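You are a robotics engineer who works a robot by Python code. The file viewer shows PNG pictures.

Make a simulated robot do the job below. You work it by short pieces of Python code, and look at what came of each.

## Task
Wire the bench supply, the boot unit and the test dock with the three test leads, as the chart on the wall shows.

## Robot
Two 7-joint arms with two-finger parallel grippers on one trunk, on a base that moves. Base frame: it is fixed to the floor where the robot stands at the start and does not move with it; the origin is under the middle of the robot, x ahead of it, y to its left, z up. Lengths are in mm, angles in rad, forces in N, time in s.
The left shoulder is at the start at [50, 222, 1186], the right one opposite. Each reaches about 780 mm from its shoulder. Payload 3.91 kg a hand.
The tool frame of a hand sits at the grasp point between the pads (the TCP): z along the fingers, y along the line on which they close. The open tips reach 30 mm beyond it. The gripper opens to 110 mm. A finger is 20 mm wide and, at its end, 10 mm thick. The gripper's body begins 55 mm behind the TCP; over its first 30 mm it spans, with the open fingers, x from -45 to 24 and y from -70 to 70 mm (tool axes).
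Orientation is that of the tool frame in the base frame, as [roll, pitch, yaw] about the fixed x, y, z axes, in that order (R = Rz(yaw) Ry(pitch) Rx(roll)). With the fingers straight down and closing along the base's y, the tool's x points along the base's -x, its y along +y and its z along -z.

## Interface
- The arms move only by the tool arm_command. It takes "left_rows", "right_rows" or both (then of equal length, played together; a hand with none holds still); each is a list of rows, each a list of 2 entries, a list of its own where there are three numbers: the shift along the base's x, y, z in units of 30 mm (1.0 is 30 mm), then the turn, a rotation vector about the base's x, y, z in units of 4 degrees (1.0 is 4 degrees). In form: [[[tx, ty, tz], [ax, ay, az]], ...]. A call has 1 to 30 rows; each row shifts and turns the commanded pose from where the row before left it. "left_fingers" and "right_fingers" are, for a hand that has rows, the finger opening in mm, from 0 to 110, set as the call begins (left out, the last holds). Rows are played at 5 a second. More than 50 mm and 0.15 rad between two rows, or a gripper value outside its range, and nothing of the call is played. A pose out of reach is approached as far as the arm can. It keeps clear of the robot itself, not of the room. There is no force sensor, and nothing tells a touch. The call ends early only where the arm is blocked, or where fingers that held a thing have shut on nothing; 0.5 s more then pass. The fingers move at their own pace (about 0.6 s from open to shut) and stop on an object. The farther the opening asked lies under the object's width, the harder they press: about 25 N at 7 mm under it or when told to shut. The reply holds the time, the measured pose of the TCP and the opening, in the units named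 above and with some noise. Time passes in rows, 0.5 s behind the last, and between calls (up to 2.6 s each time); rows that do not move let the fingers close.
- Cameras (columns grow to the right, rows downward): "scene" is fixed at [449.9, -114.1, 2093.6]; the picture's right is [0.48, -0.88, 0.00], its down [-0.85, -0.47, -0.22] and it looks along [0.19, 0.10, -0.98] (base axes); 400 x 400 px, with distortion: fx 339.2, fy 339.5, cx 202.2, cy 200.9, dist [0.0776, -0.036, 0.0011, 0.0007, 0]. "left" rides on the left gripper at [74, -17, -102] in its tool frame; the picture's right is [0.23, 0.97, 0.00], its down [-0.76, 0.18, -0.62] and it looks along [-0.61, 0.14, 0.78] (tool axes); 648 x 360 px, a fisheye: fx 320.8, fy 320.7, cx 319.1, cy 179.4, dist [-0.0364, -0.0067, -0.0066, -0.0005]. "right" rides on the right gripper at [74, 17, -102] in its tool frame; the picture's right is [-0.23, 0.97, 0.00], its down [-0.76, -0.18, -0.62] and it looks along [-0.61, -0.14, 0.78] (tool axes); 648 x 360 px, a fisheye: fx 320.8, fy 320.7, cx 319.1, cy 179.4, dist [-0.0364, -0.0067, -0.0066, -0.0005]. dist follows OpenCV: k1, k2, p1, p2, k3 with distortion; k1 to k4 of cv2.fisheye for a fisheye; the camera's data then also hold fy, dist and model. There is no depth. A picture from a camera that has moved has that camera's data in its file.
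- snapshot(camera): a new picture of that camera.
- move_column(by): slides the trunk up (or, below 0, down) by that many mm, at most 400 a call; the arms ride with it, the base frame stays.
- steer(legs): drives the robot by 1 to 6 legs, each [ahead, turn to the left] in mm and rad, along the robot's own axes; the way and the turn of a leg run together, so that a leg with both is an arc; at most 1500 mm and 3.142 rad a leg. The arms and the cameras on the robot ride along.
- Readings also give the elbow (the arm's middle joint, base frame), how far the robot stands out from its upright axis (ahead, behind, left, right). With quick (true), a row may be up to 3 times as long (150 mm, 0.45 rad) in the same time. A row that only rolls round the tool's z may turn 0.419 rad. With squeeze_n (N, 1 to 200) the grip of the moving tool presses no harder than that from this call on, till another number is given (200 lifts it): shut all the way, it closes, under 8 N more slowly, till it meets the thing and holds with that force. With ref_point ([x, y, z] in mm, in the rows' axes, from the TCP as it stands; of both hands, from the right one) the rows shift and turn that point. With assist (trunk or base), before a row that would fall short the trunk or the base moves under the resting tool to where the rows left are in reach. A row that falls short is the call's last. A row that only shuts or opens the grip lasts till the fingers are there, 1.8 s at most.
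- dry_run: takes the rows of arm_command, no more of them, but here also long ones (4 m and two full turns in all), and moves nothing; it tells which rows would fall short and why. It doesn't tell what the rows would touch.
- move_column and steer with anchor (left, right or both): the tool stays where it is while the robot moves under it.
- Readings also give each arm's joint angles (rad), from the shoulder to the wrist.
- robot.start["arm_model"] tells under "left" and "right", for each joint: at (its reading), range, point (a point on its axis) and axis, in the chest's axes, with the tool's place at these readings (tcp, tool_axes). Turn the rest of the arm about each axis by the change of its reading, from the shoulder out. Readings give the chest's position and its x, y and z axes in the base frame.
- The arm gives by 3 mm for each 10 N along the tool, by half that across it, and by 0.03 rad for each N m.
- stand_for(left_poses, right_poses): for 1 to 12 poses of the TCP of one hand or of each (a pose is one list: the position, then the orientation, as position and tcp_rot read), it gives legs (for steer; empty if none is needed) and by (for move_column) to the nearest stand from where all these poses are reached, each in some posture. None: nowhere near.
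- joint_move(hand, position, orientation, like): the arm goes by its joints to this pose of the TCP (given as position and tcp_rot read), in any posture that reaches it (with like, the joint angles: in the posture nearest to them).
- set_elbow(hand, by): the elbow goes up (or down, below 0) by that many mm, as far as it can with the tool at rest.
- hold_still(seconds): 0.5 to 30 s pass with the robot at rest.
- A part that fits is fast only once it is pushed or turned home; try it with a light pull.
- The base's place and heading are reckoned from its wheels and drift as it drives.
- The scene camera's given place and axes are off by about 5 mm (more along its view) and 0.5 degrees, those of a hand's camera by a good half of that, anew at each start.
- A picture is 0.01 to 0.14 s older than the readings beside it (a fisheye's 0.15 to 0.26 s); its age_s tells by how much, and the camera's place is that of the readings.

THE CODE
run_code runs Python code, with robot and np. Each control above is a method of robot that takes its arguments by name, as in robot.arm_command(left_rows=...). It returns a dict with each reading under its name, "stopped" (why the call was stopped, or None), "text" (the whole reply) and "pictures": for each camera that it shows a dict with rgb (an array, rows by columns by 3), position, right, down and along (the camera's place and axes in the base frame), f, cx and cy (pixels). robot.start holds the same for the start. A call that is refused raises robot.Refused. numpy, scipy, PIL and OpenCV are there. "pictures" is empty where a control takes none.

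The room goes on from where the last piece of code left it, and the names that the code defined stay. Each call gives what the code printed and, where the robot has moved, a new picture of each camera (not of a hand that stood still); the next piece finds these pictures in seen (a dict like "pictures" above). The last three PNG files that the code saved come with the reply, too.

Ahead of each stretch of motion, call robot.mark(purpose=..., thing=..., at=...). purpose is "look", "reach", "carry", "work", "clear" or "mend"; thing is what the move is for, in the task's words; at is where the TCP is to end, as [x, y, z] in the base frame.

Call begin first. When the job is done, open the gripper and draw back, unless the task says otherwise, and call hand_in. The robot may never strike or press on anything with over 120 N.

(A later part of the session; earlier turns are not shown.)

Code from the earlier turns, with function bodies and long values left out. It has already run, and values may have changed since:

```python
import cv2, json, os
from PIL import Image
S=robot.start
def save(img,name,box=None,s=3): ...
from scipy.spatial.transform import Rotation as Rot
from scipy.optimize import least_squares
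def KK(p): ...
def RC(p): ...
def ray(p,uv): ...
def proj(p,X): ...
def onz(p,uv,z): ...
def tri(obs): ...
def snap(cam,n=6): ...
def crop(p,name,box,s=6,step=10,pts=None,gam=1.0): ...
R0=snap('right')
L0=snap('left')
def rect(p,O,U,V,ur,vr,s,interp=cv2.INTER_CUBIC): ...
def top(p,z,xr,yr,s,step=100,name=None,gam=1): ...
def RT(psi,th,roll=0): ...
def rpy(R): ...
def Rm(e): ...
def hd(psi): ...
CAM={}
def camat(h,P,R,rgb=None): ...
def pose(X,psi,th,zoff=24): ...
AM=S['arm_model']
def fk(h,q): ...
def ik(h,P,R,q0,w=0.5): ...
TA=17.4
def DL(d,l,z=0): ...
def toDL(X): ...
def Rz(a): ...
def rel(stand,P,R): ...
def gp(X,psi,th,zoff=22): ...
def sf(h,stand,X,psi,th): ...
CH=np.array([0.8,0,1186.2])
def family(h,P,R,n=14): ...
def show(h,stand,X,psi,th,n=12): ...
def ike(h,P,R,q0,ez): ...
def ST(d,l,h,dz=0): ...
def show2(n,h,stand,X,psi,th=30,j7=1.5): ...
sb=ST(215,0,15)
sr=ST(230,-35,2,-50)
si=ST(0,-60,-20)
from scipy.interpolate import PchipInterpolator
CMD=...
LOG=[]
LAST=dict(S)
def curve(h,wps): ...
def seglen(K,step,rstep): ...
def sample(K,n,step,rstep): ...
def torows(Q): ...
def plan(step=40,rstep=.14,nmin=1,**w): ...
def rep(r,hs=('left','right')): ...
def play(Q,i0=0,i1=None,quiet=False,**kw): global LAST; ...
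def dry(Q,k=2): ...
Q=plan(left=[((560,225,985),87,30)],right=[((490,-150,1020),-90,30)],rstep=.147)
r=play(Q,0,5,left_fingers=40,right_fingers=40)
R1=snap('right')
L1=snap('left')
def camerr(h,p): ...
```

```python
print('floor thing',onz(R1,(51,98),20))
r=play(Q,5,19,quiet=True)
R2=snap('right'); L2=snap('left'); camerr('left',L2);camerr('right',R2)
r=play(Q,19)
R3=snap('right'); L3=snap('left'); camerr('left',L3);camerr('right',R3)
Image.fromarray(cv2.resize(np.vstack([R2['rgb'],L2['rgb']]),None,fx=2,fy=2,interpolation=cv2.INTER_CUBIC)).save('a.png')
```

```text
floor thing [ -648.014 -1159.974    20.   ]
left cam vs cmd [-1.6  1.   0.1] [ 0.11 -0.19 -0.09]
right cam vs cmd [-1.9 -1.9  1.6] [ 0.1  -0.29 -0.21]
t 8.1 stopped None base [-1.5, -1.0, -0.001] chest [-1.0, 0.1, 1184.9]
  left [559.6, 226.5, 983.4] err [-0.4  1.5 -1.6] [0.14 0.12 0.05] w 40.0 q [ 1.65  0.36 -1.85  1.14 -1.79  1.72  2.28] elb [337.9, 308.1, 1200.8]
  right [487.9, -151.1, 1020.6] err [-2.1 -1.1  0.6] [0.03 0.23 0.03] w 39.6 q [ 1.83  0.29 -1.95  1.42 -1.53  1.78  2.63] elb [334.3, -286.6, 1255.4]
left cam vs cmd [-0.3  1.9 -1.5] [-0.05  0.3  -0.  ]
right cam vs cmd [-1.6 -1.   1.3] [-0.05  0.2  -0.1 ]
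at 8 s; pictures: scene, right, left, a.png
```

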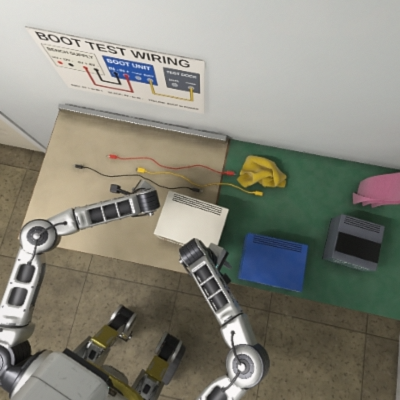

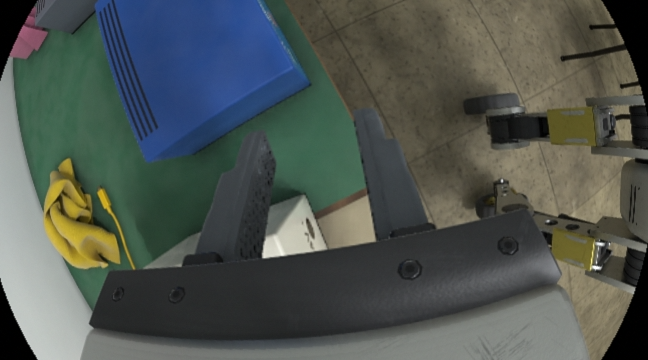

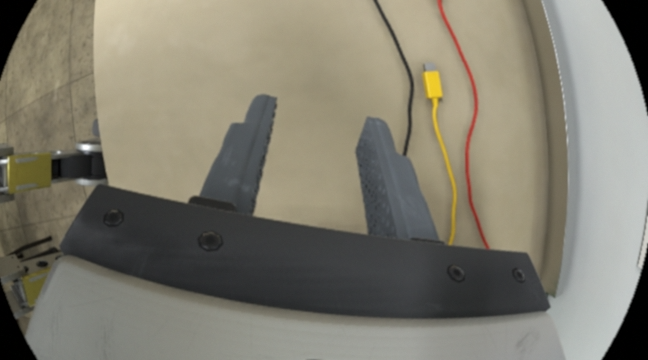

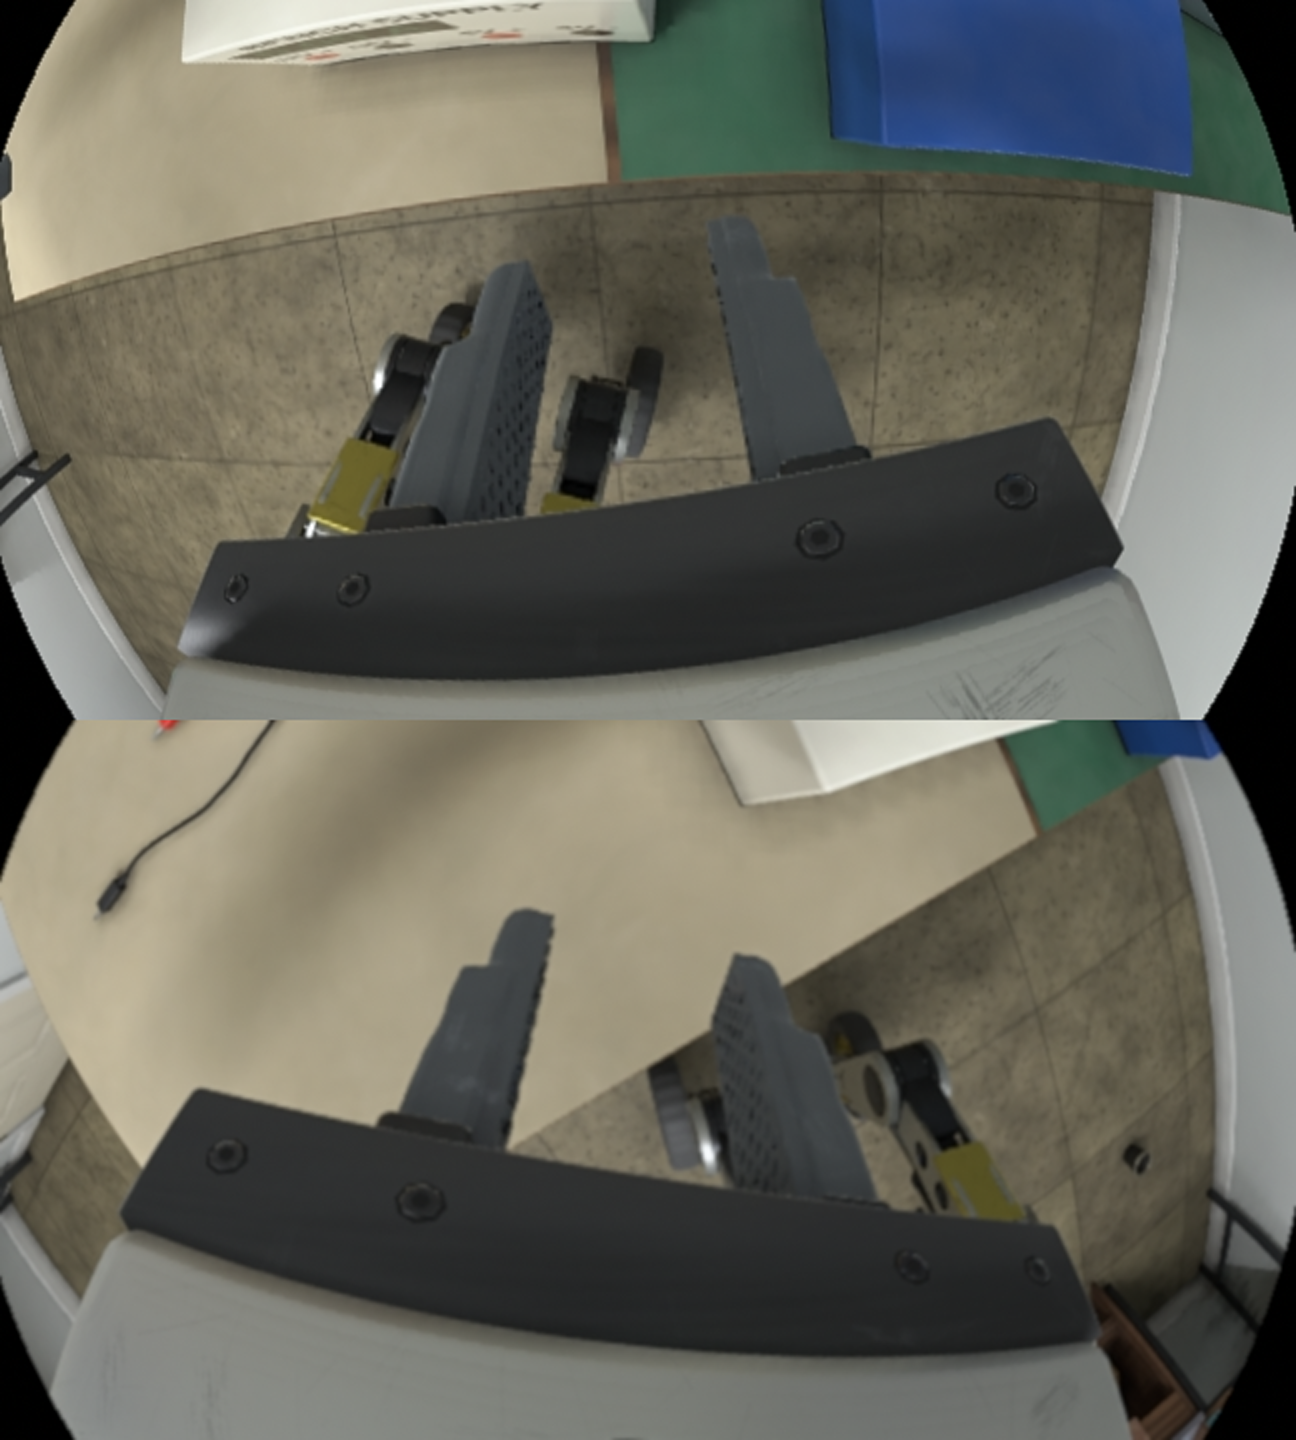

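```python
sc3=snap('scene')
print(LAST['text'])
crop(R3,'a.png',(450,70,648,300),5,gam=.7)
crop(sc3,'b.png',(20,295,200,400),8,gam=.7)
Image.fromarray(np.hstack([crop(L3,None,(410,55,460,115),14),crop(R3,None,(80,170,130,230),14)])).save('c.png')
```

```text
time: 8.1
left_position: [559.6, 226.5, 983.4]
left_tcp_rot: [-3.139, -0.526, 1.518]
left_gripper_width: 40.0
left_joint angles: [1.646, 0.363, -1.848, 1.138, -1.794, 1.717, 2.278]
left_elbow: [337.9, 308.1, 1200.8]
right_position: [487.9, -151.1, 1020.6]
right_tcp_rot: [3.137, -0.523, -1.568]
right_gripper_width: 39.6
right_joint angles: [1.827, 0.29, -1.948, 1.424, -1.527, 1.777, 2.627]
right_elbow: [334.3, -286.6, 1255.4]
left joints allow a turn about the tool's z of: [5.236, -0.698]
right joints allow a turn about the tool's z of: [0.349, -5.585]
trunk travel left (down, up): [-428.0, 55.0]
robot x, y, heading: [-1.5, -1.0, -0.001]
stands out: [616.0, 293.0, 381.0, 359.0]
chest position: [-1.0, 0.1, 1184.9]
chest axes: [[1.0, 0.0, 0.0001], [0.0, 1.0, 0.0], [-0.0001, 0.0, 1.0]]
at 8 s; pictures: a.png, b.png, c.png
```

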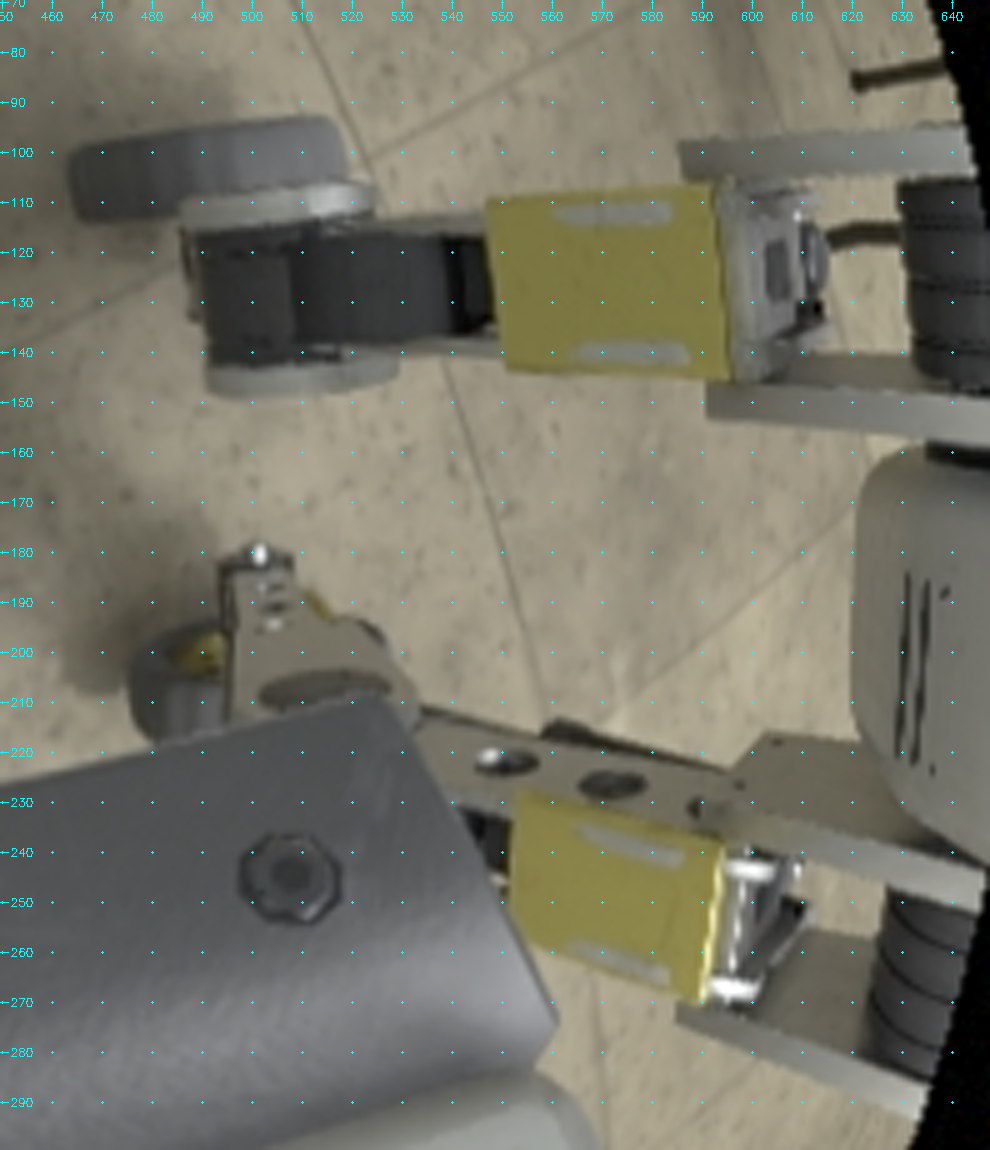

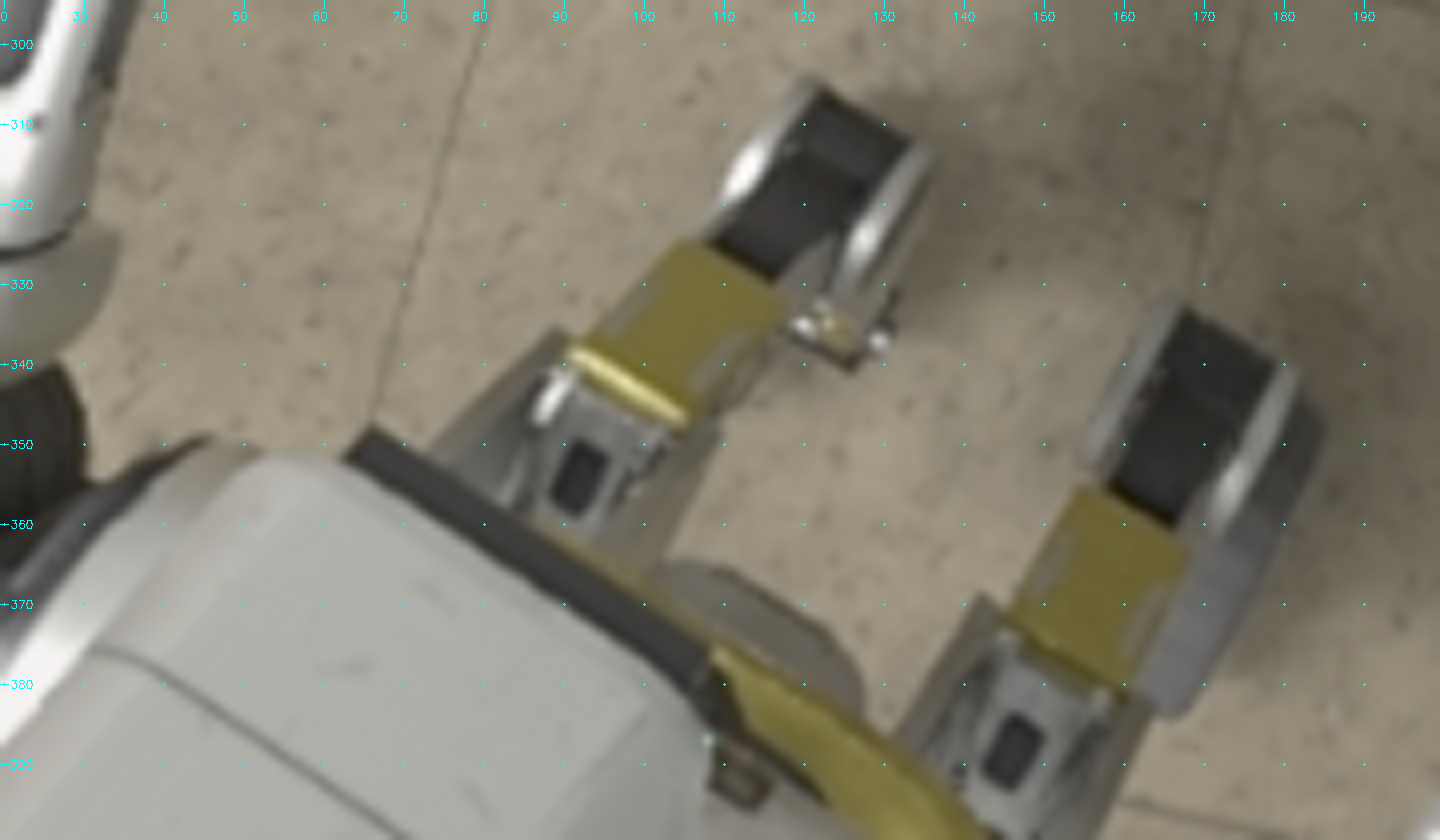

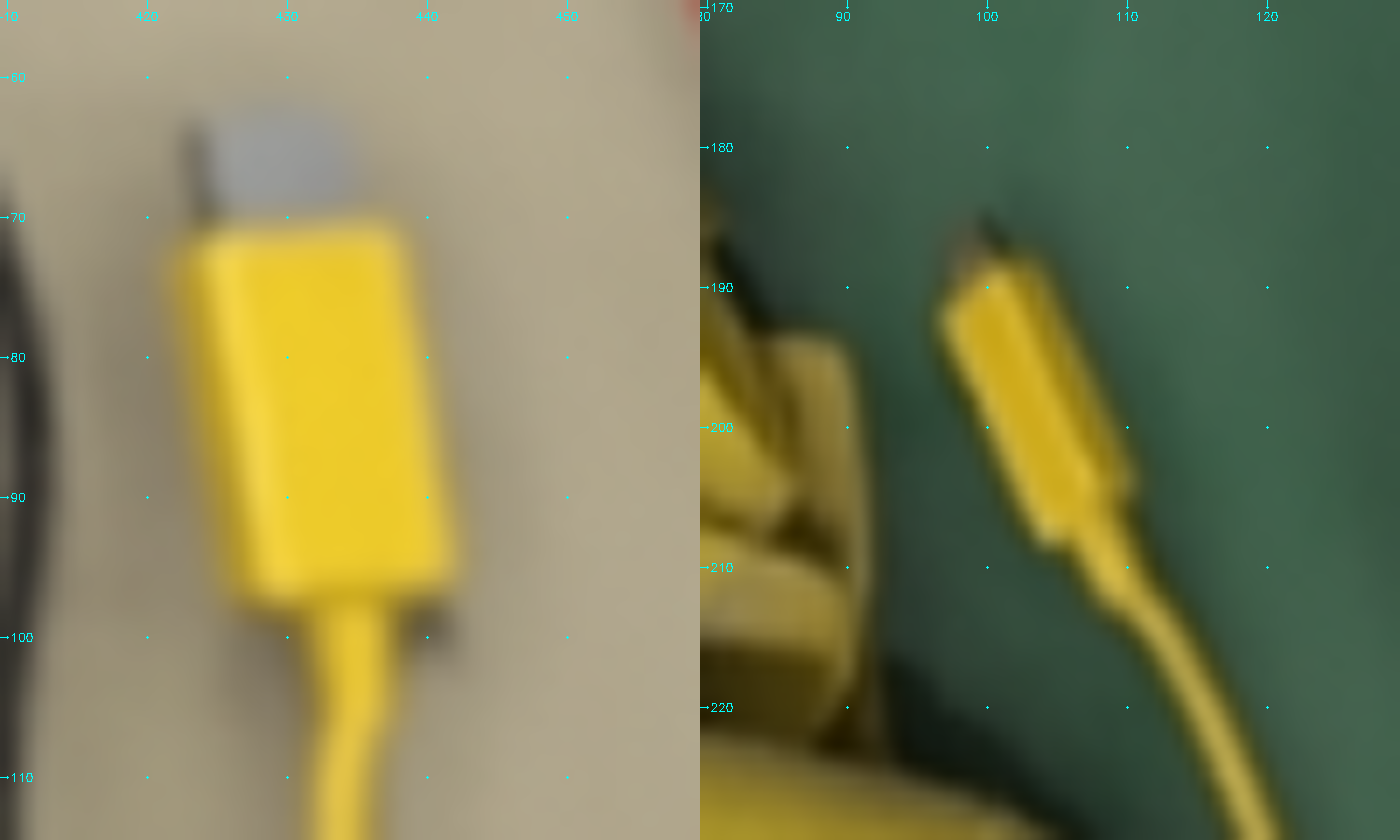

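```python
for n,o in {'R yel top in':[(R3,(595.5,145.5)),(sc3,(145.5,372.5))],'R yel bot in':[(R3,(551,143.5)),(sc3,(155,355))],'R knee':[(R3,(490,128)),(sc3,(173,336))],'hip plate':[(R3,(591,150)),(sc3,(142.5,369))],'pelvis':[(R3,(620,198)),(sc3,(117,369))]}.items(): print(n,*tri(o))
Image.fromarray(np.vstack([np.hstack([crop(R0,None,(175,135,225,185),14,gam=.7),crop(R0,None,(415,85,465,135),14,gam=.7)]),np.hstack([crop(R2,None,(235,120,285,170),14,gam=.7),crop(R2,None,(345,98,395,148),14,gam=.7)])])).save('a.png')
Image.fromarray(np.vstack([np.hstack([crop(L0,None,(170,72,220,122),14,gam=.7),crop(L0,None,(410,122,460,172),14,gam=.7)]),np.hstack([crop(L3,None,(240,85,290,135),14,gam=.7),crop(L3,None,(345,108,395,158),14,gam=.7)])])).save('b.png')
```

```text
R yel top in [ 55.256 -80.265 720.86 ] [ 0.43  -2.013 -3.209 -2.798]
R yel bot in [ 97.85  -82.091 621.233] [ 0.325 -1.585 -2.397 -2.236]
R knee [ 163.023 -116.517  461.568] [ 0.112 -0.828 -1.195 -1.064]
hip plate [ 54.494 -69.717 704.184] [ 0.299 -1.273 -1.969 -1.803]
pelvis [ 32.368   8.068 771.033] [ 0.603 -1.377 -1.918 -2.315]
at 8 s; pictures: a.png, b.png
```

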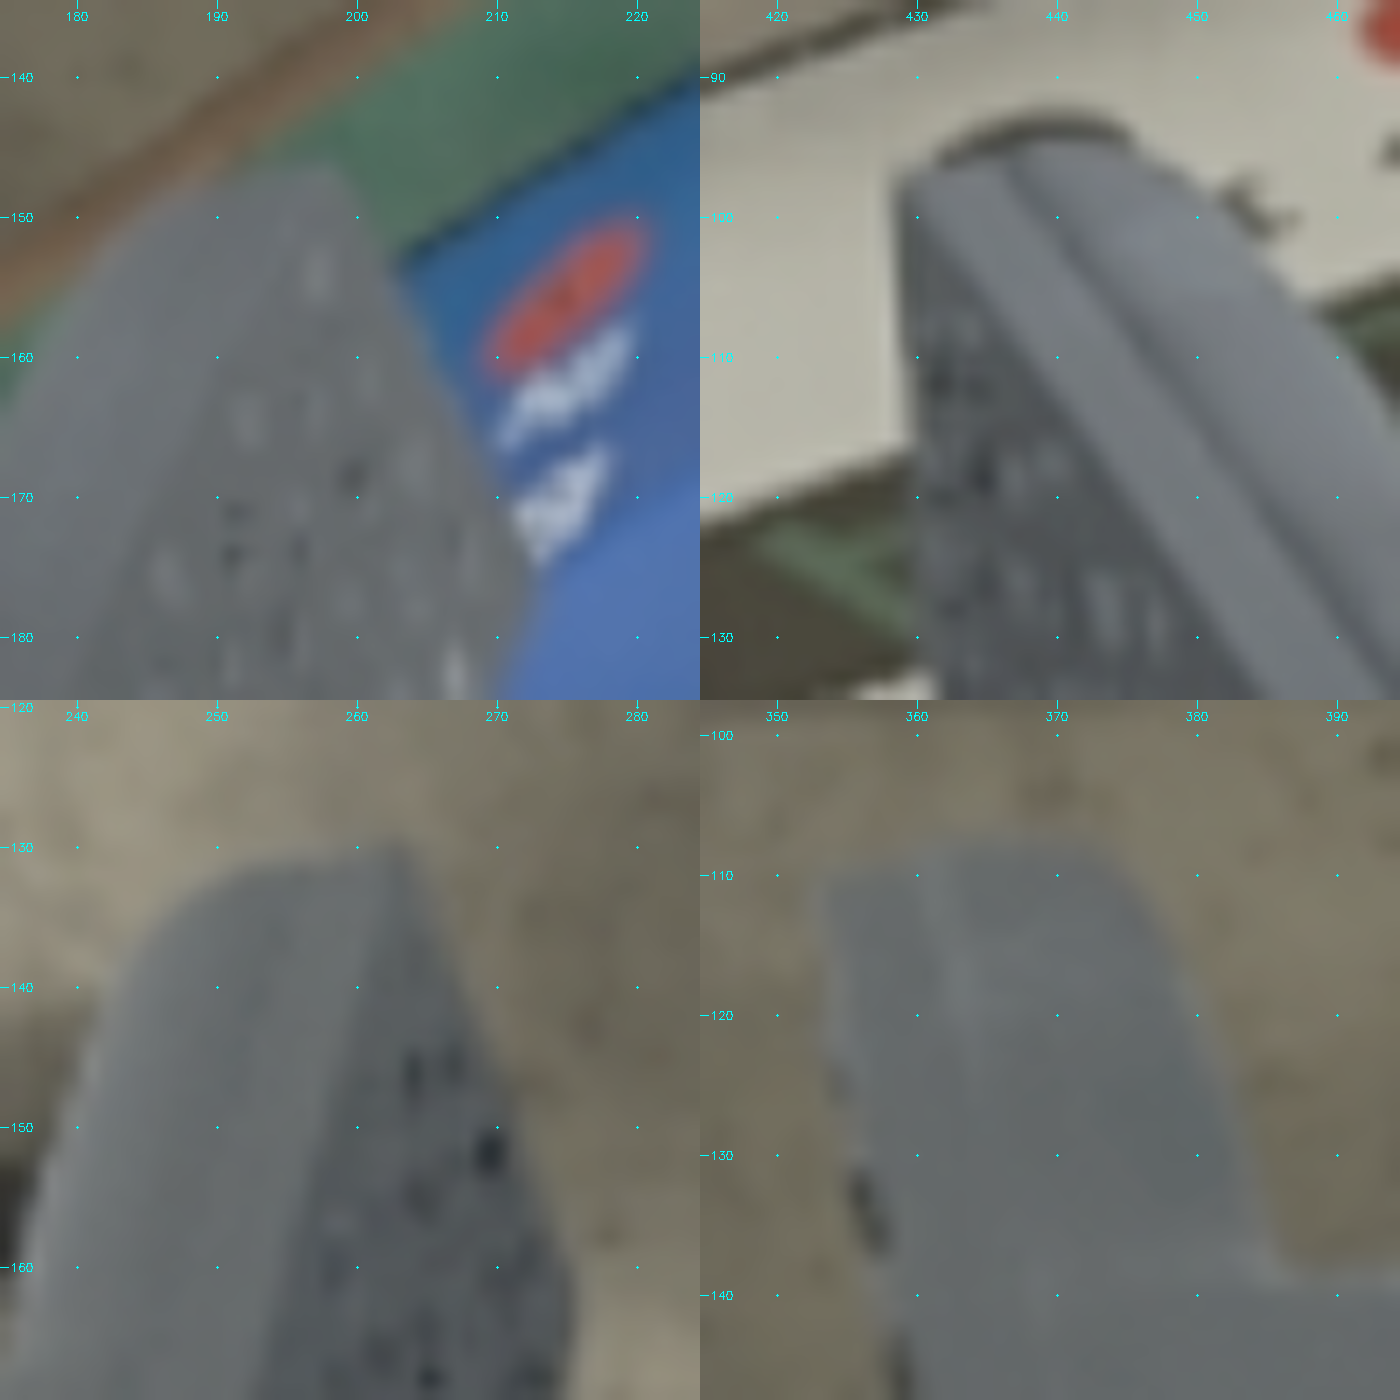

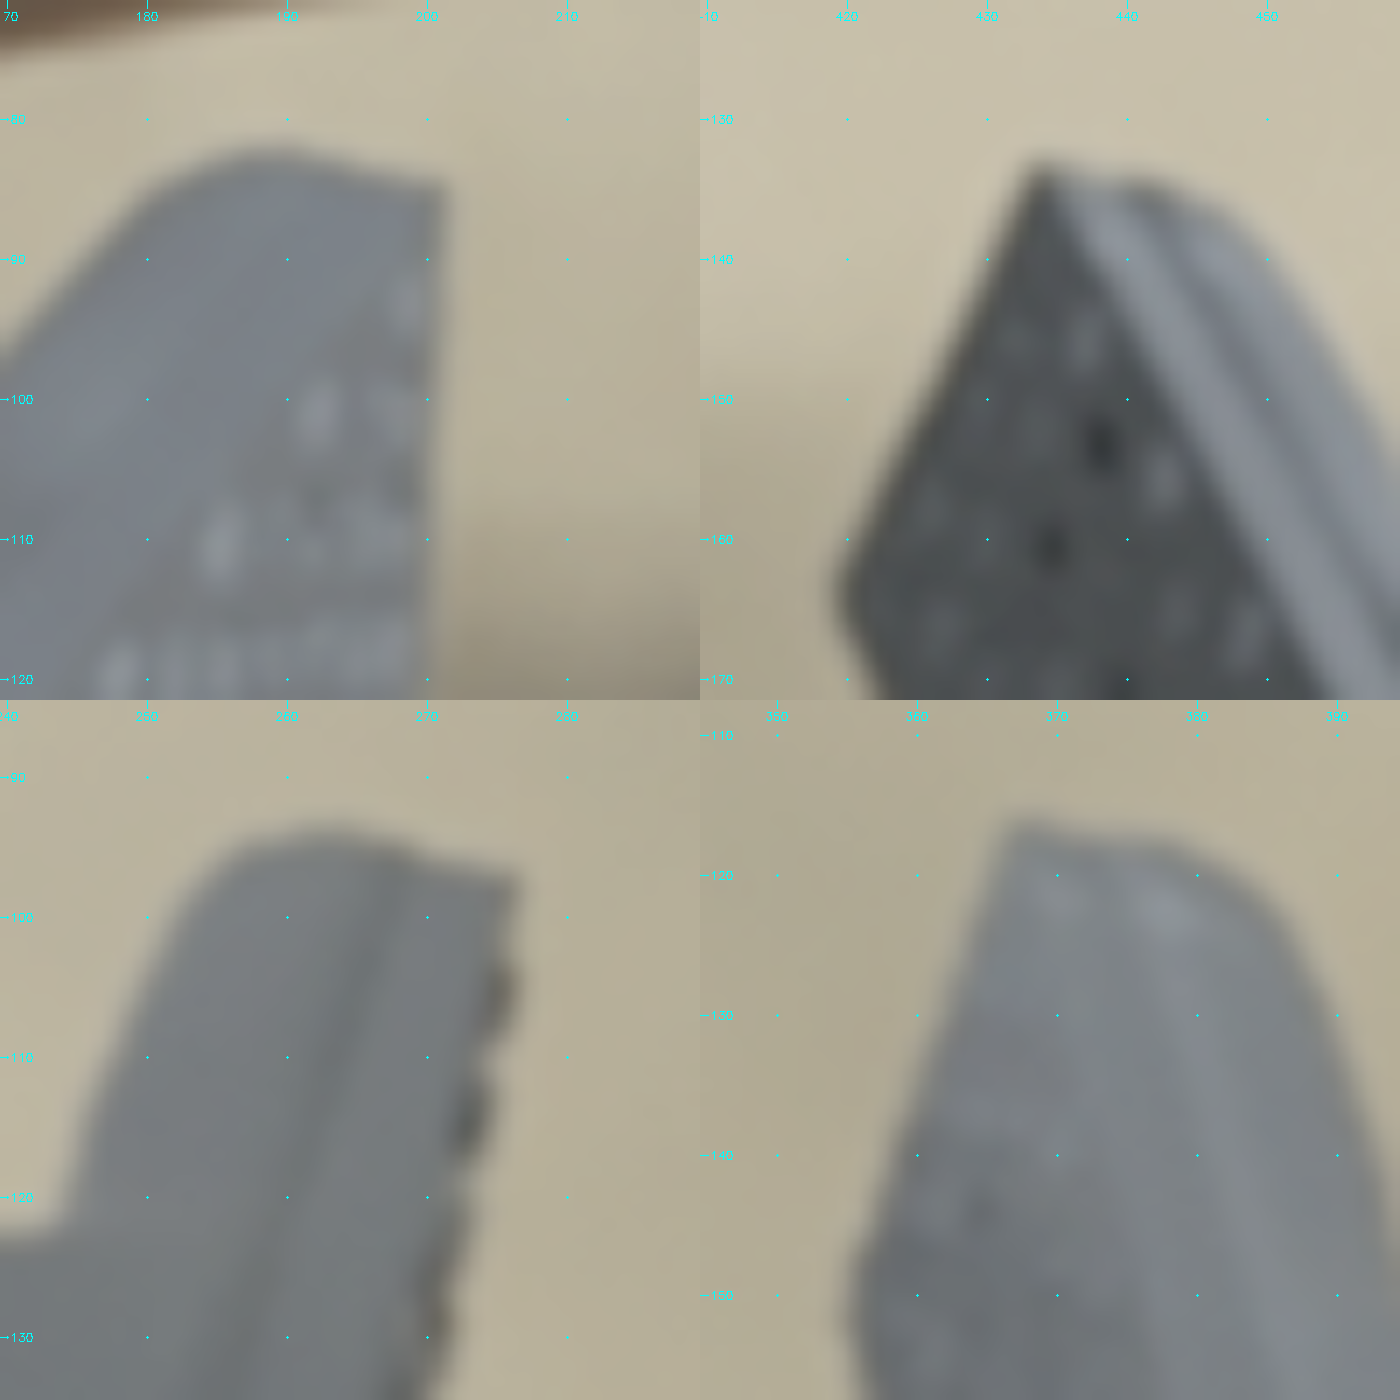

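```python
# nominal camera mounts
def orth(M): u,_,v=np.linalg.svd(M); return u@v
for h,ps in(('left',[L0,L1,L2,L3]),('right',[R0,R1,R2,R3])):
    rs=[S]+[l[0] for l in LOG[:3]]
    ts=[Rm(r[h+'_tcp_rot']).T@(p['position']-r[h+'_position']) for r,p in zip(rs,ps)]
    Cs=[Rm(r[h+'_tcp_rot']).T@RC(p) for r,p in zip(rs,ps)]
    print(h,np.array(ts)); CAM[h]=(np.array([74,-17 if h=='left' else 17,-102.]),orth(np.mean(Cs,0))); print(CAM[h][1], [np.degrees(Rot.from_matrix(orth(C)@CAM[h][1].T).as_rotvec()).round(2) for C in Cs])
    for r,p in zip(rs,ps):
        P,R,_=fk(h,r[h+'_joint angles']); A=np.array(r['chest axes']).T; print('  fk-read',(A@P+r['chest position']-r[h+'_position']).round(1),'fk-cam',(A@(P+R@CAM[h][0])+r['chest position']-p['position']).round(1))
FO={'right':([(-55,(198.3,145.8)),(55,(428.3,97.0)),(-20,(263.6,129.5)),(20,(352.6,110.3))],[(-55,(213.3,176.5)),(-20,(275.8,161.5))]),
    'left':([(-55,(201.6,84.7)),(55,(433,132.5)),(-20,(276.9,96.7)),(20,(366.3,115.8))],[(55,(419,163.8)),(20,(354.7,149))])}
FT={}
for h in FO:
    p=camat(h,np.zeros(3),np.eye(3))
    def f(v): return np.concatenate([proj(p,[v[0],v[1]+y+np.sign(y)*v[3],v[2]])-uv for y,uv in FO[h][0]]+[.5*(proj(p,[v[0]-v[4],v[1]+y+np.sign(y)*v[3],v[2]])-uv) for y,uv in FO[h][1]])
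    s=least_squares(f,[10,0,28,0,20]); print(h,s.x,s.fun); FT[h]=s.x
crop(R1,'a.png',(320,0,620,230),5)
crop(L1,'b.png',(0,0,220,200),6)
crop(R3,'c.png',(90,0,380,250),5,gam=.75)
```

```text
left [[  72.288  -16.405 -101.419]
 [  73.338  -18.131 -103.324]
 [  74.634  -17.462 -101.339]
 [  74.657  -17.201 -101.614]]
[[ 0.229 -0.761 -0.606]
 [ 0.973  0.179  0.143]
 [-0.    -0.623  0.782]] [array([-0.08,  0.06, -0.08]), array([ 0.06,  0.12, -0.05]), array([-0.03, -0.03,  0.09]), array([ 0.04, -0.15,  0.05])]
  fk-read [1.3 0.3 0.8] fk-cam [-0.3 -0.5  1.4]
  fk-read [-1.1 -0.6  0.5] fk-cam [-2.3 -0.1 -0.6]
  fk-read [ 1.2 -1.2 -0.7] fk-cam [ 0.2 -1.3 -0.3]
  fk-read [-0.3 -0.3 -0. ] fk-cam [-0.2 -0.4 -0.1]
right [[  72.914   17.195 -103.537]
 [  74.813   15.566 -102.323]
 [  73.566   17.842 -102.761]
 [  74.157   17.008 -102.61 ]]
[[-0.228 -0.762 -0.607]
 [ 0.974 -0.179 -0.141]
 [-0.001 -0.623  0.782]] [array([ 0.05, -0.05, -0.03]), array([-0.04, -0.05, -0.04]), array([-0.01,  0.05, -0.03]), array([0.  , 0.04, 0.1 ])]
  fk-read [0.6 0.8 0.2] fk-cam [-0.4  0.6 -1.2]
  fk-read [-1.5 -0.6 -1. ] fk-cam [-0.1  0.  -1.5]
  fk-read [-0.4  0.2 -0. ] fk-cam [-0.1  1.3 -0.6]
  fk-read [-0.7  0.3 -0.2] fk-cam [-0.6  0.1 -0.8]
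right [ 9.848 -3.41  25.08   0.664 19.254] [-0.054 -0.343  0.155  0.388 -0.136 -0.222 -0.057  0.17   0.05  -0.541  0.064  0.444]
left [14.477 -1.508 27.62   0.584 18.882] [ 0.086 -0.301  0.097  0.326 -0.061  0.117  0.001 -0.062 -0.216 -0.28  -0.088  0.128]
at 8 s; pictures: a.png, b.png, c.png
```

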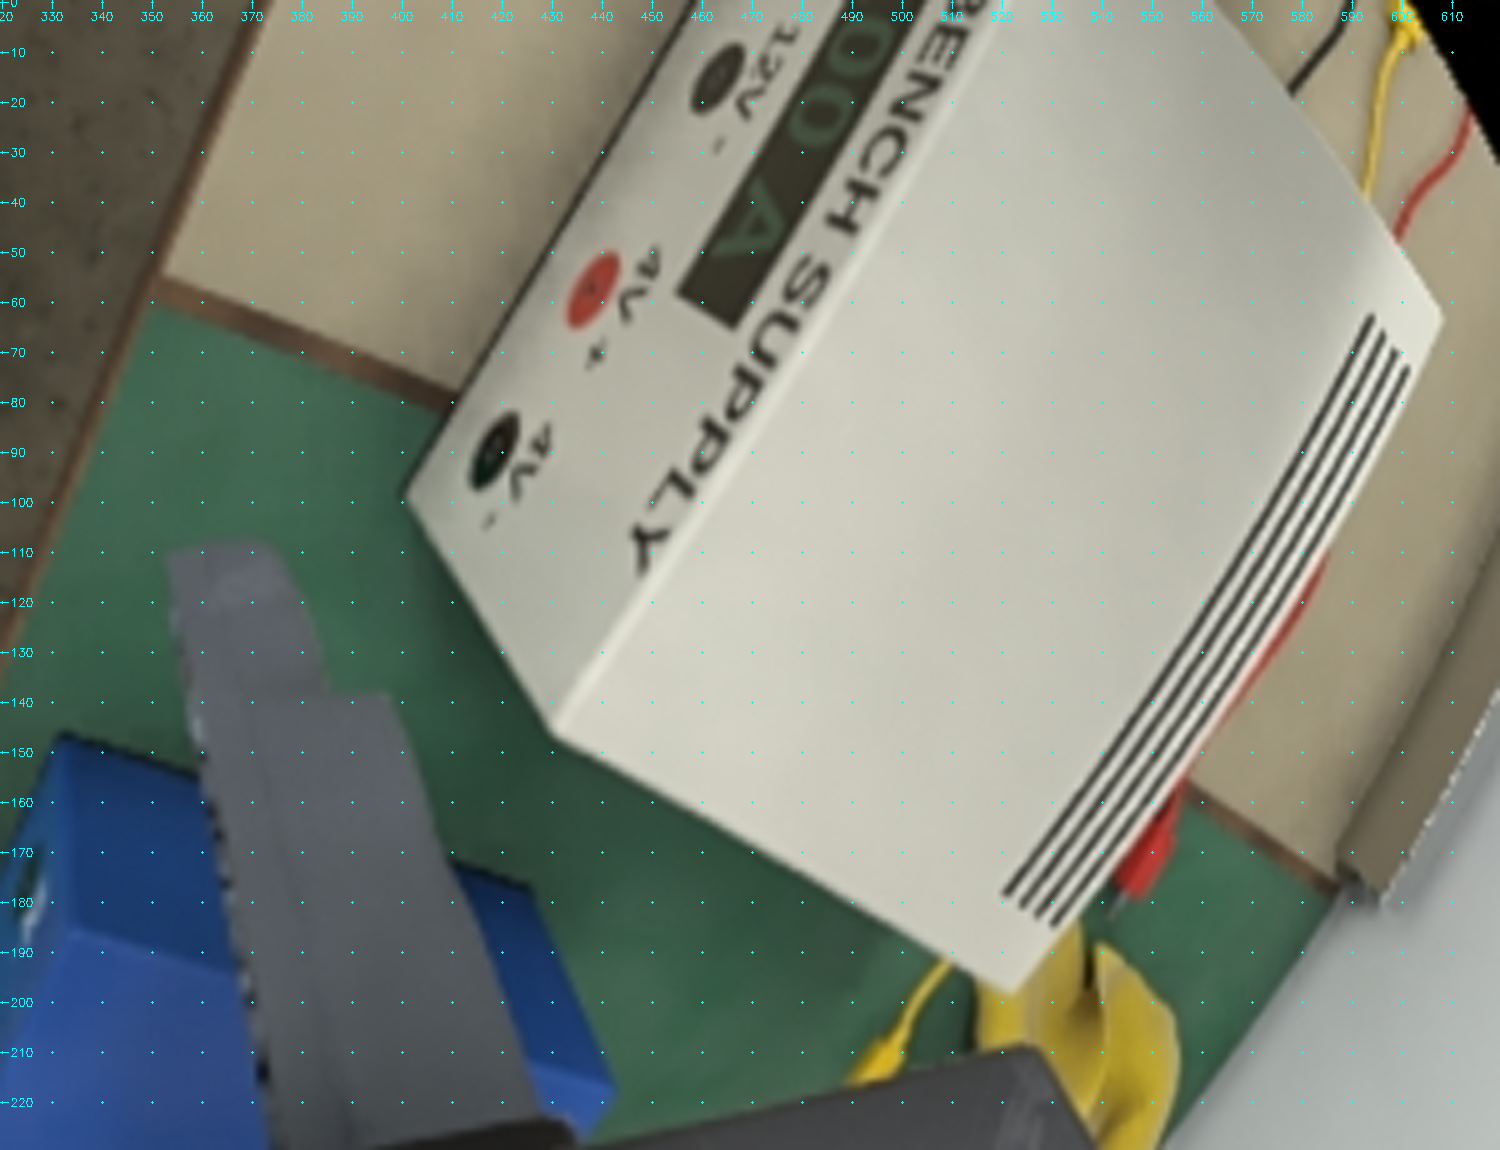

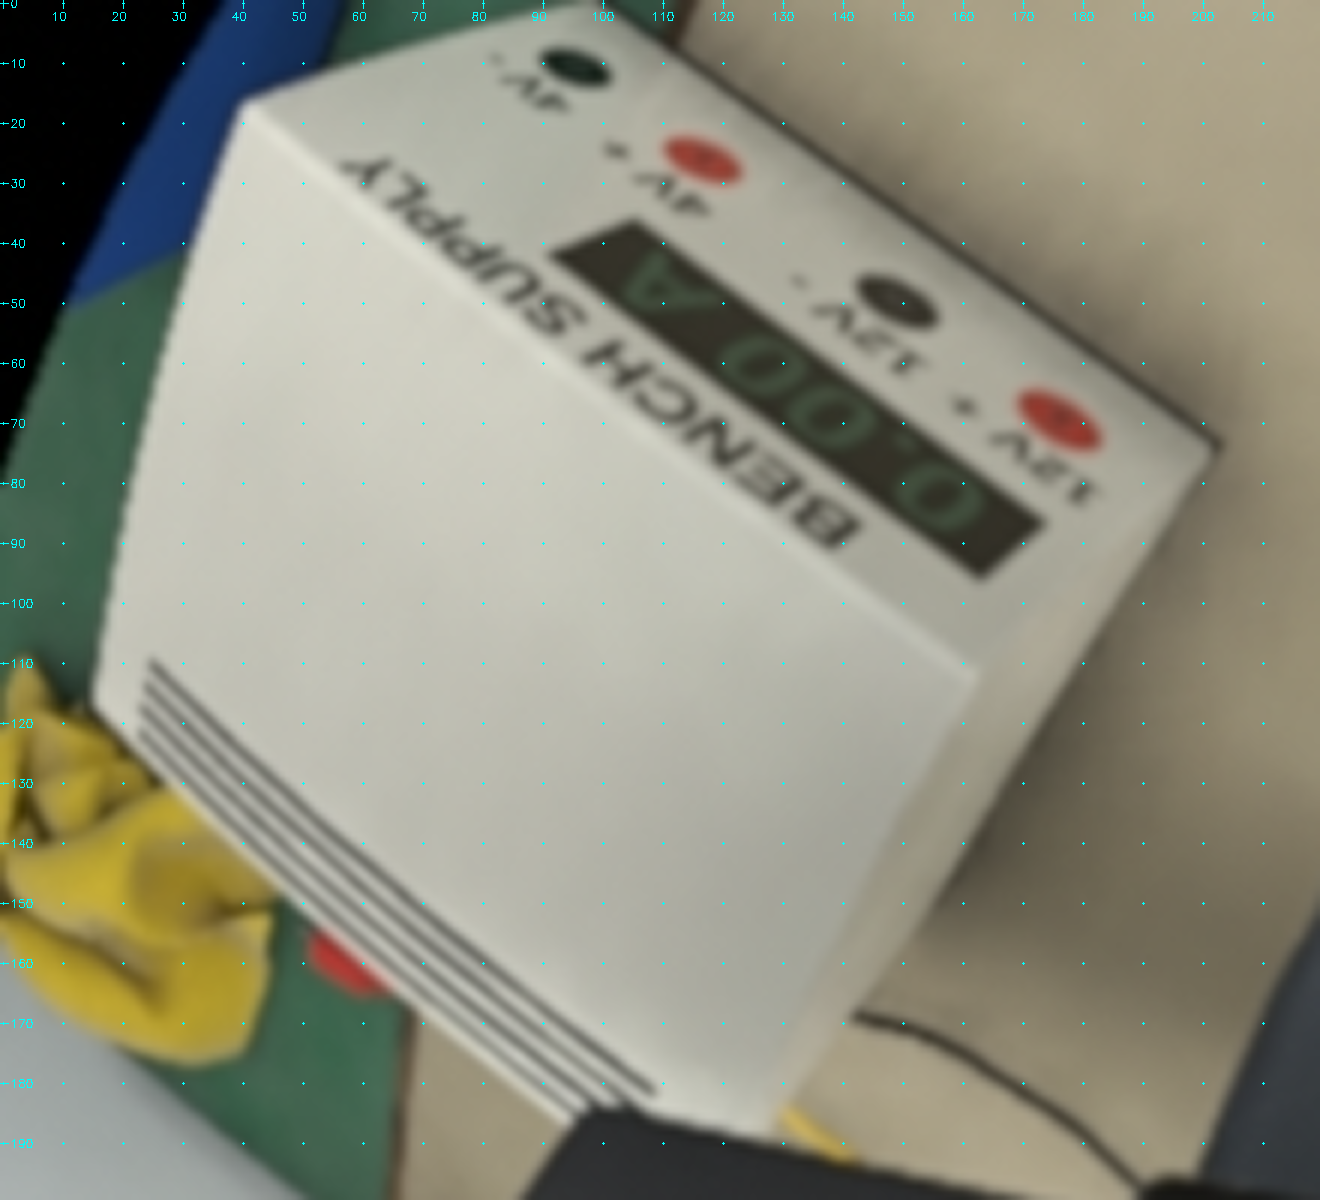

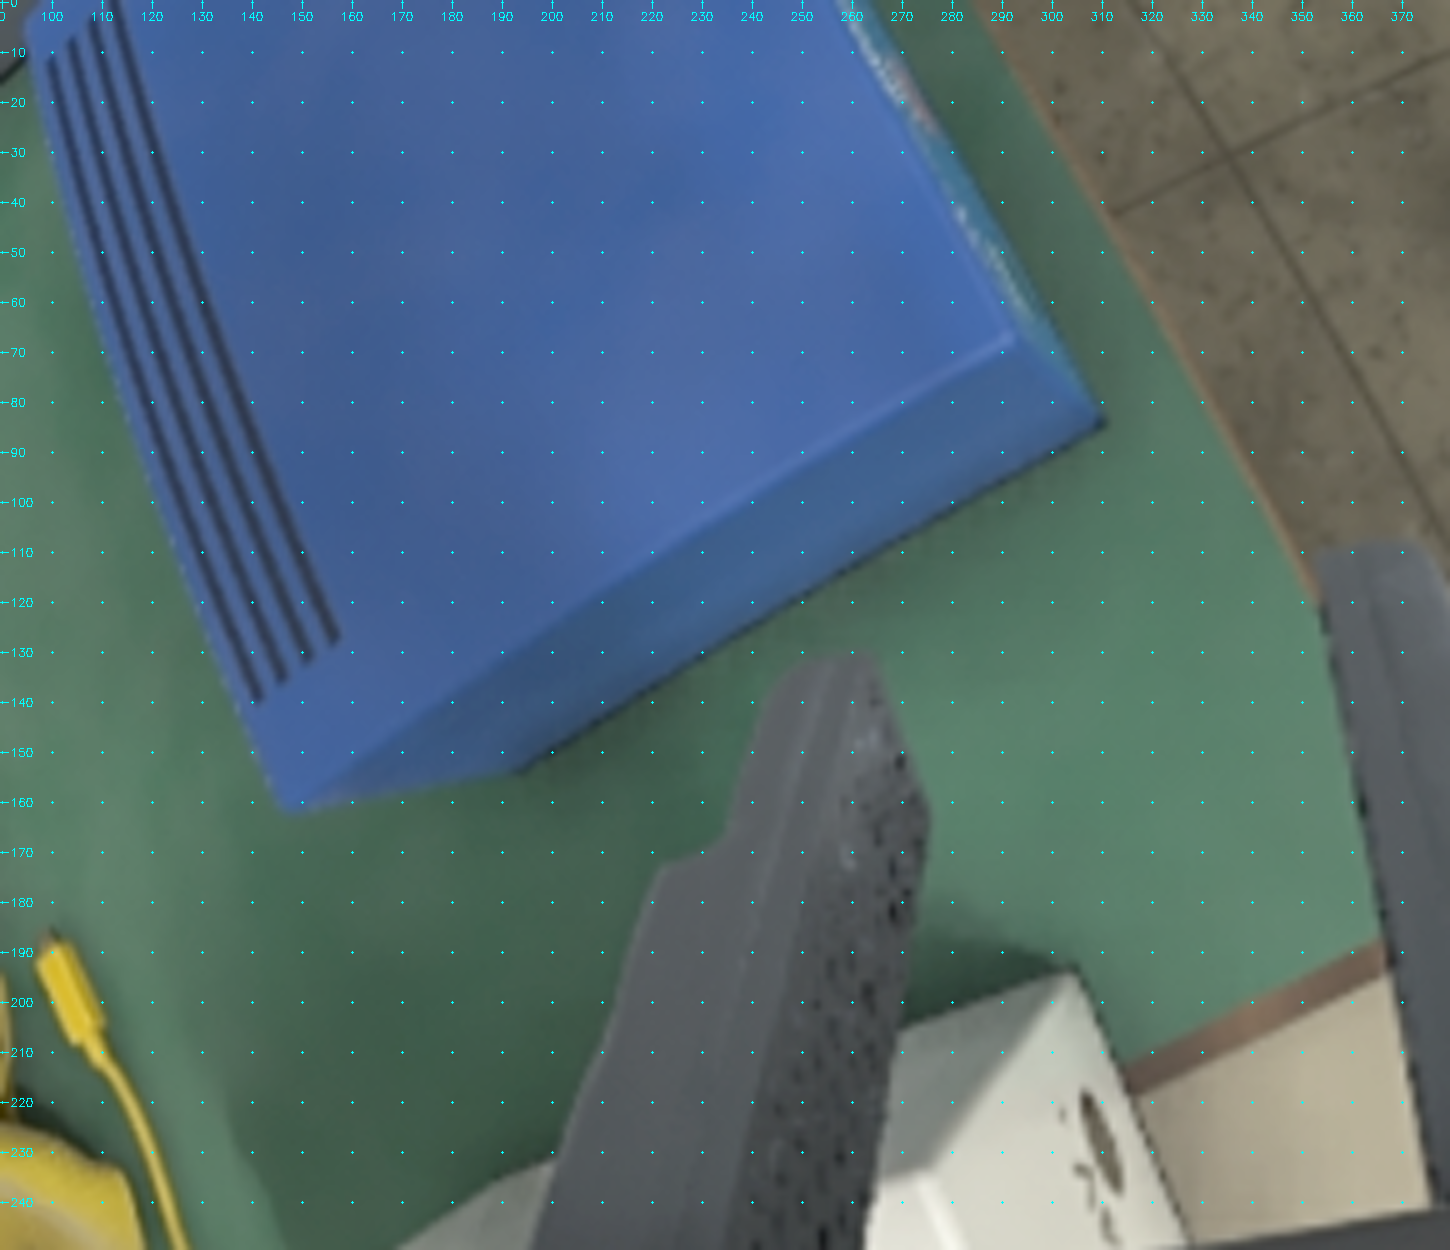

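```python
Image.fromarray(np.vstack([crop(R2,None,(80,0,350,100),6),crop(R2,None,(350,0,620,100),6,gam=.75)])).save('a.png')
Image.fromarray(np.vstack([crop(L2,None,(340,0,620,70),6),crop(L2,None,(0,0,280,110),6)])).save('b.png')
Image.fromarray(np.hstack([crop(R0,None,(195,50,345,250),5,gam=.75),crop(R1,None,(260,100,410,300),5,gam=.75)])).save('c.png')
```

```text
at 8 s; pictures: a.png, b.png, c.png
```

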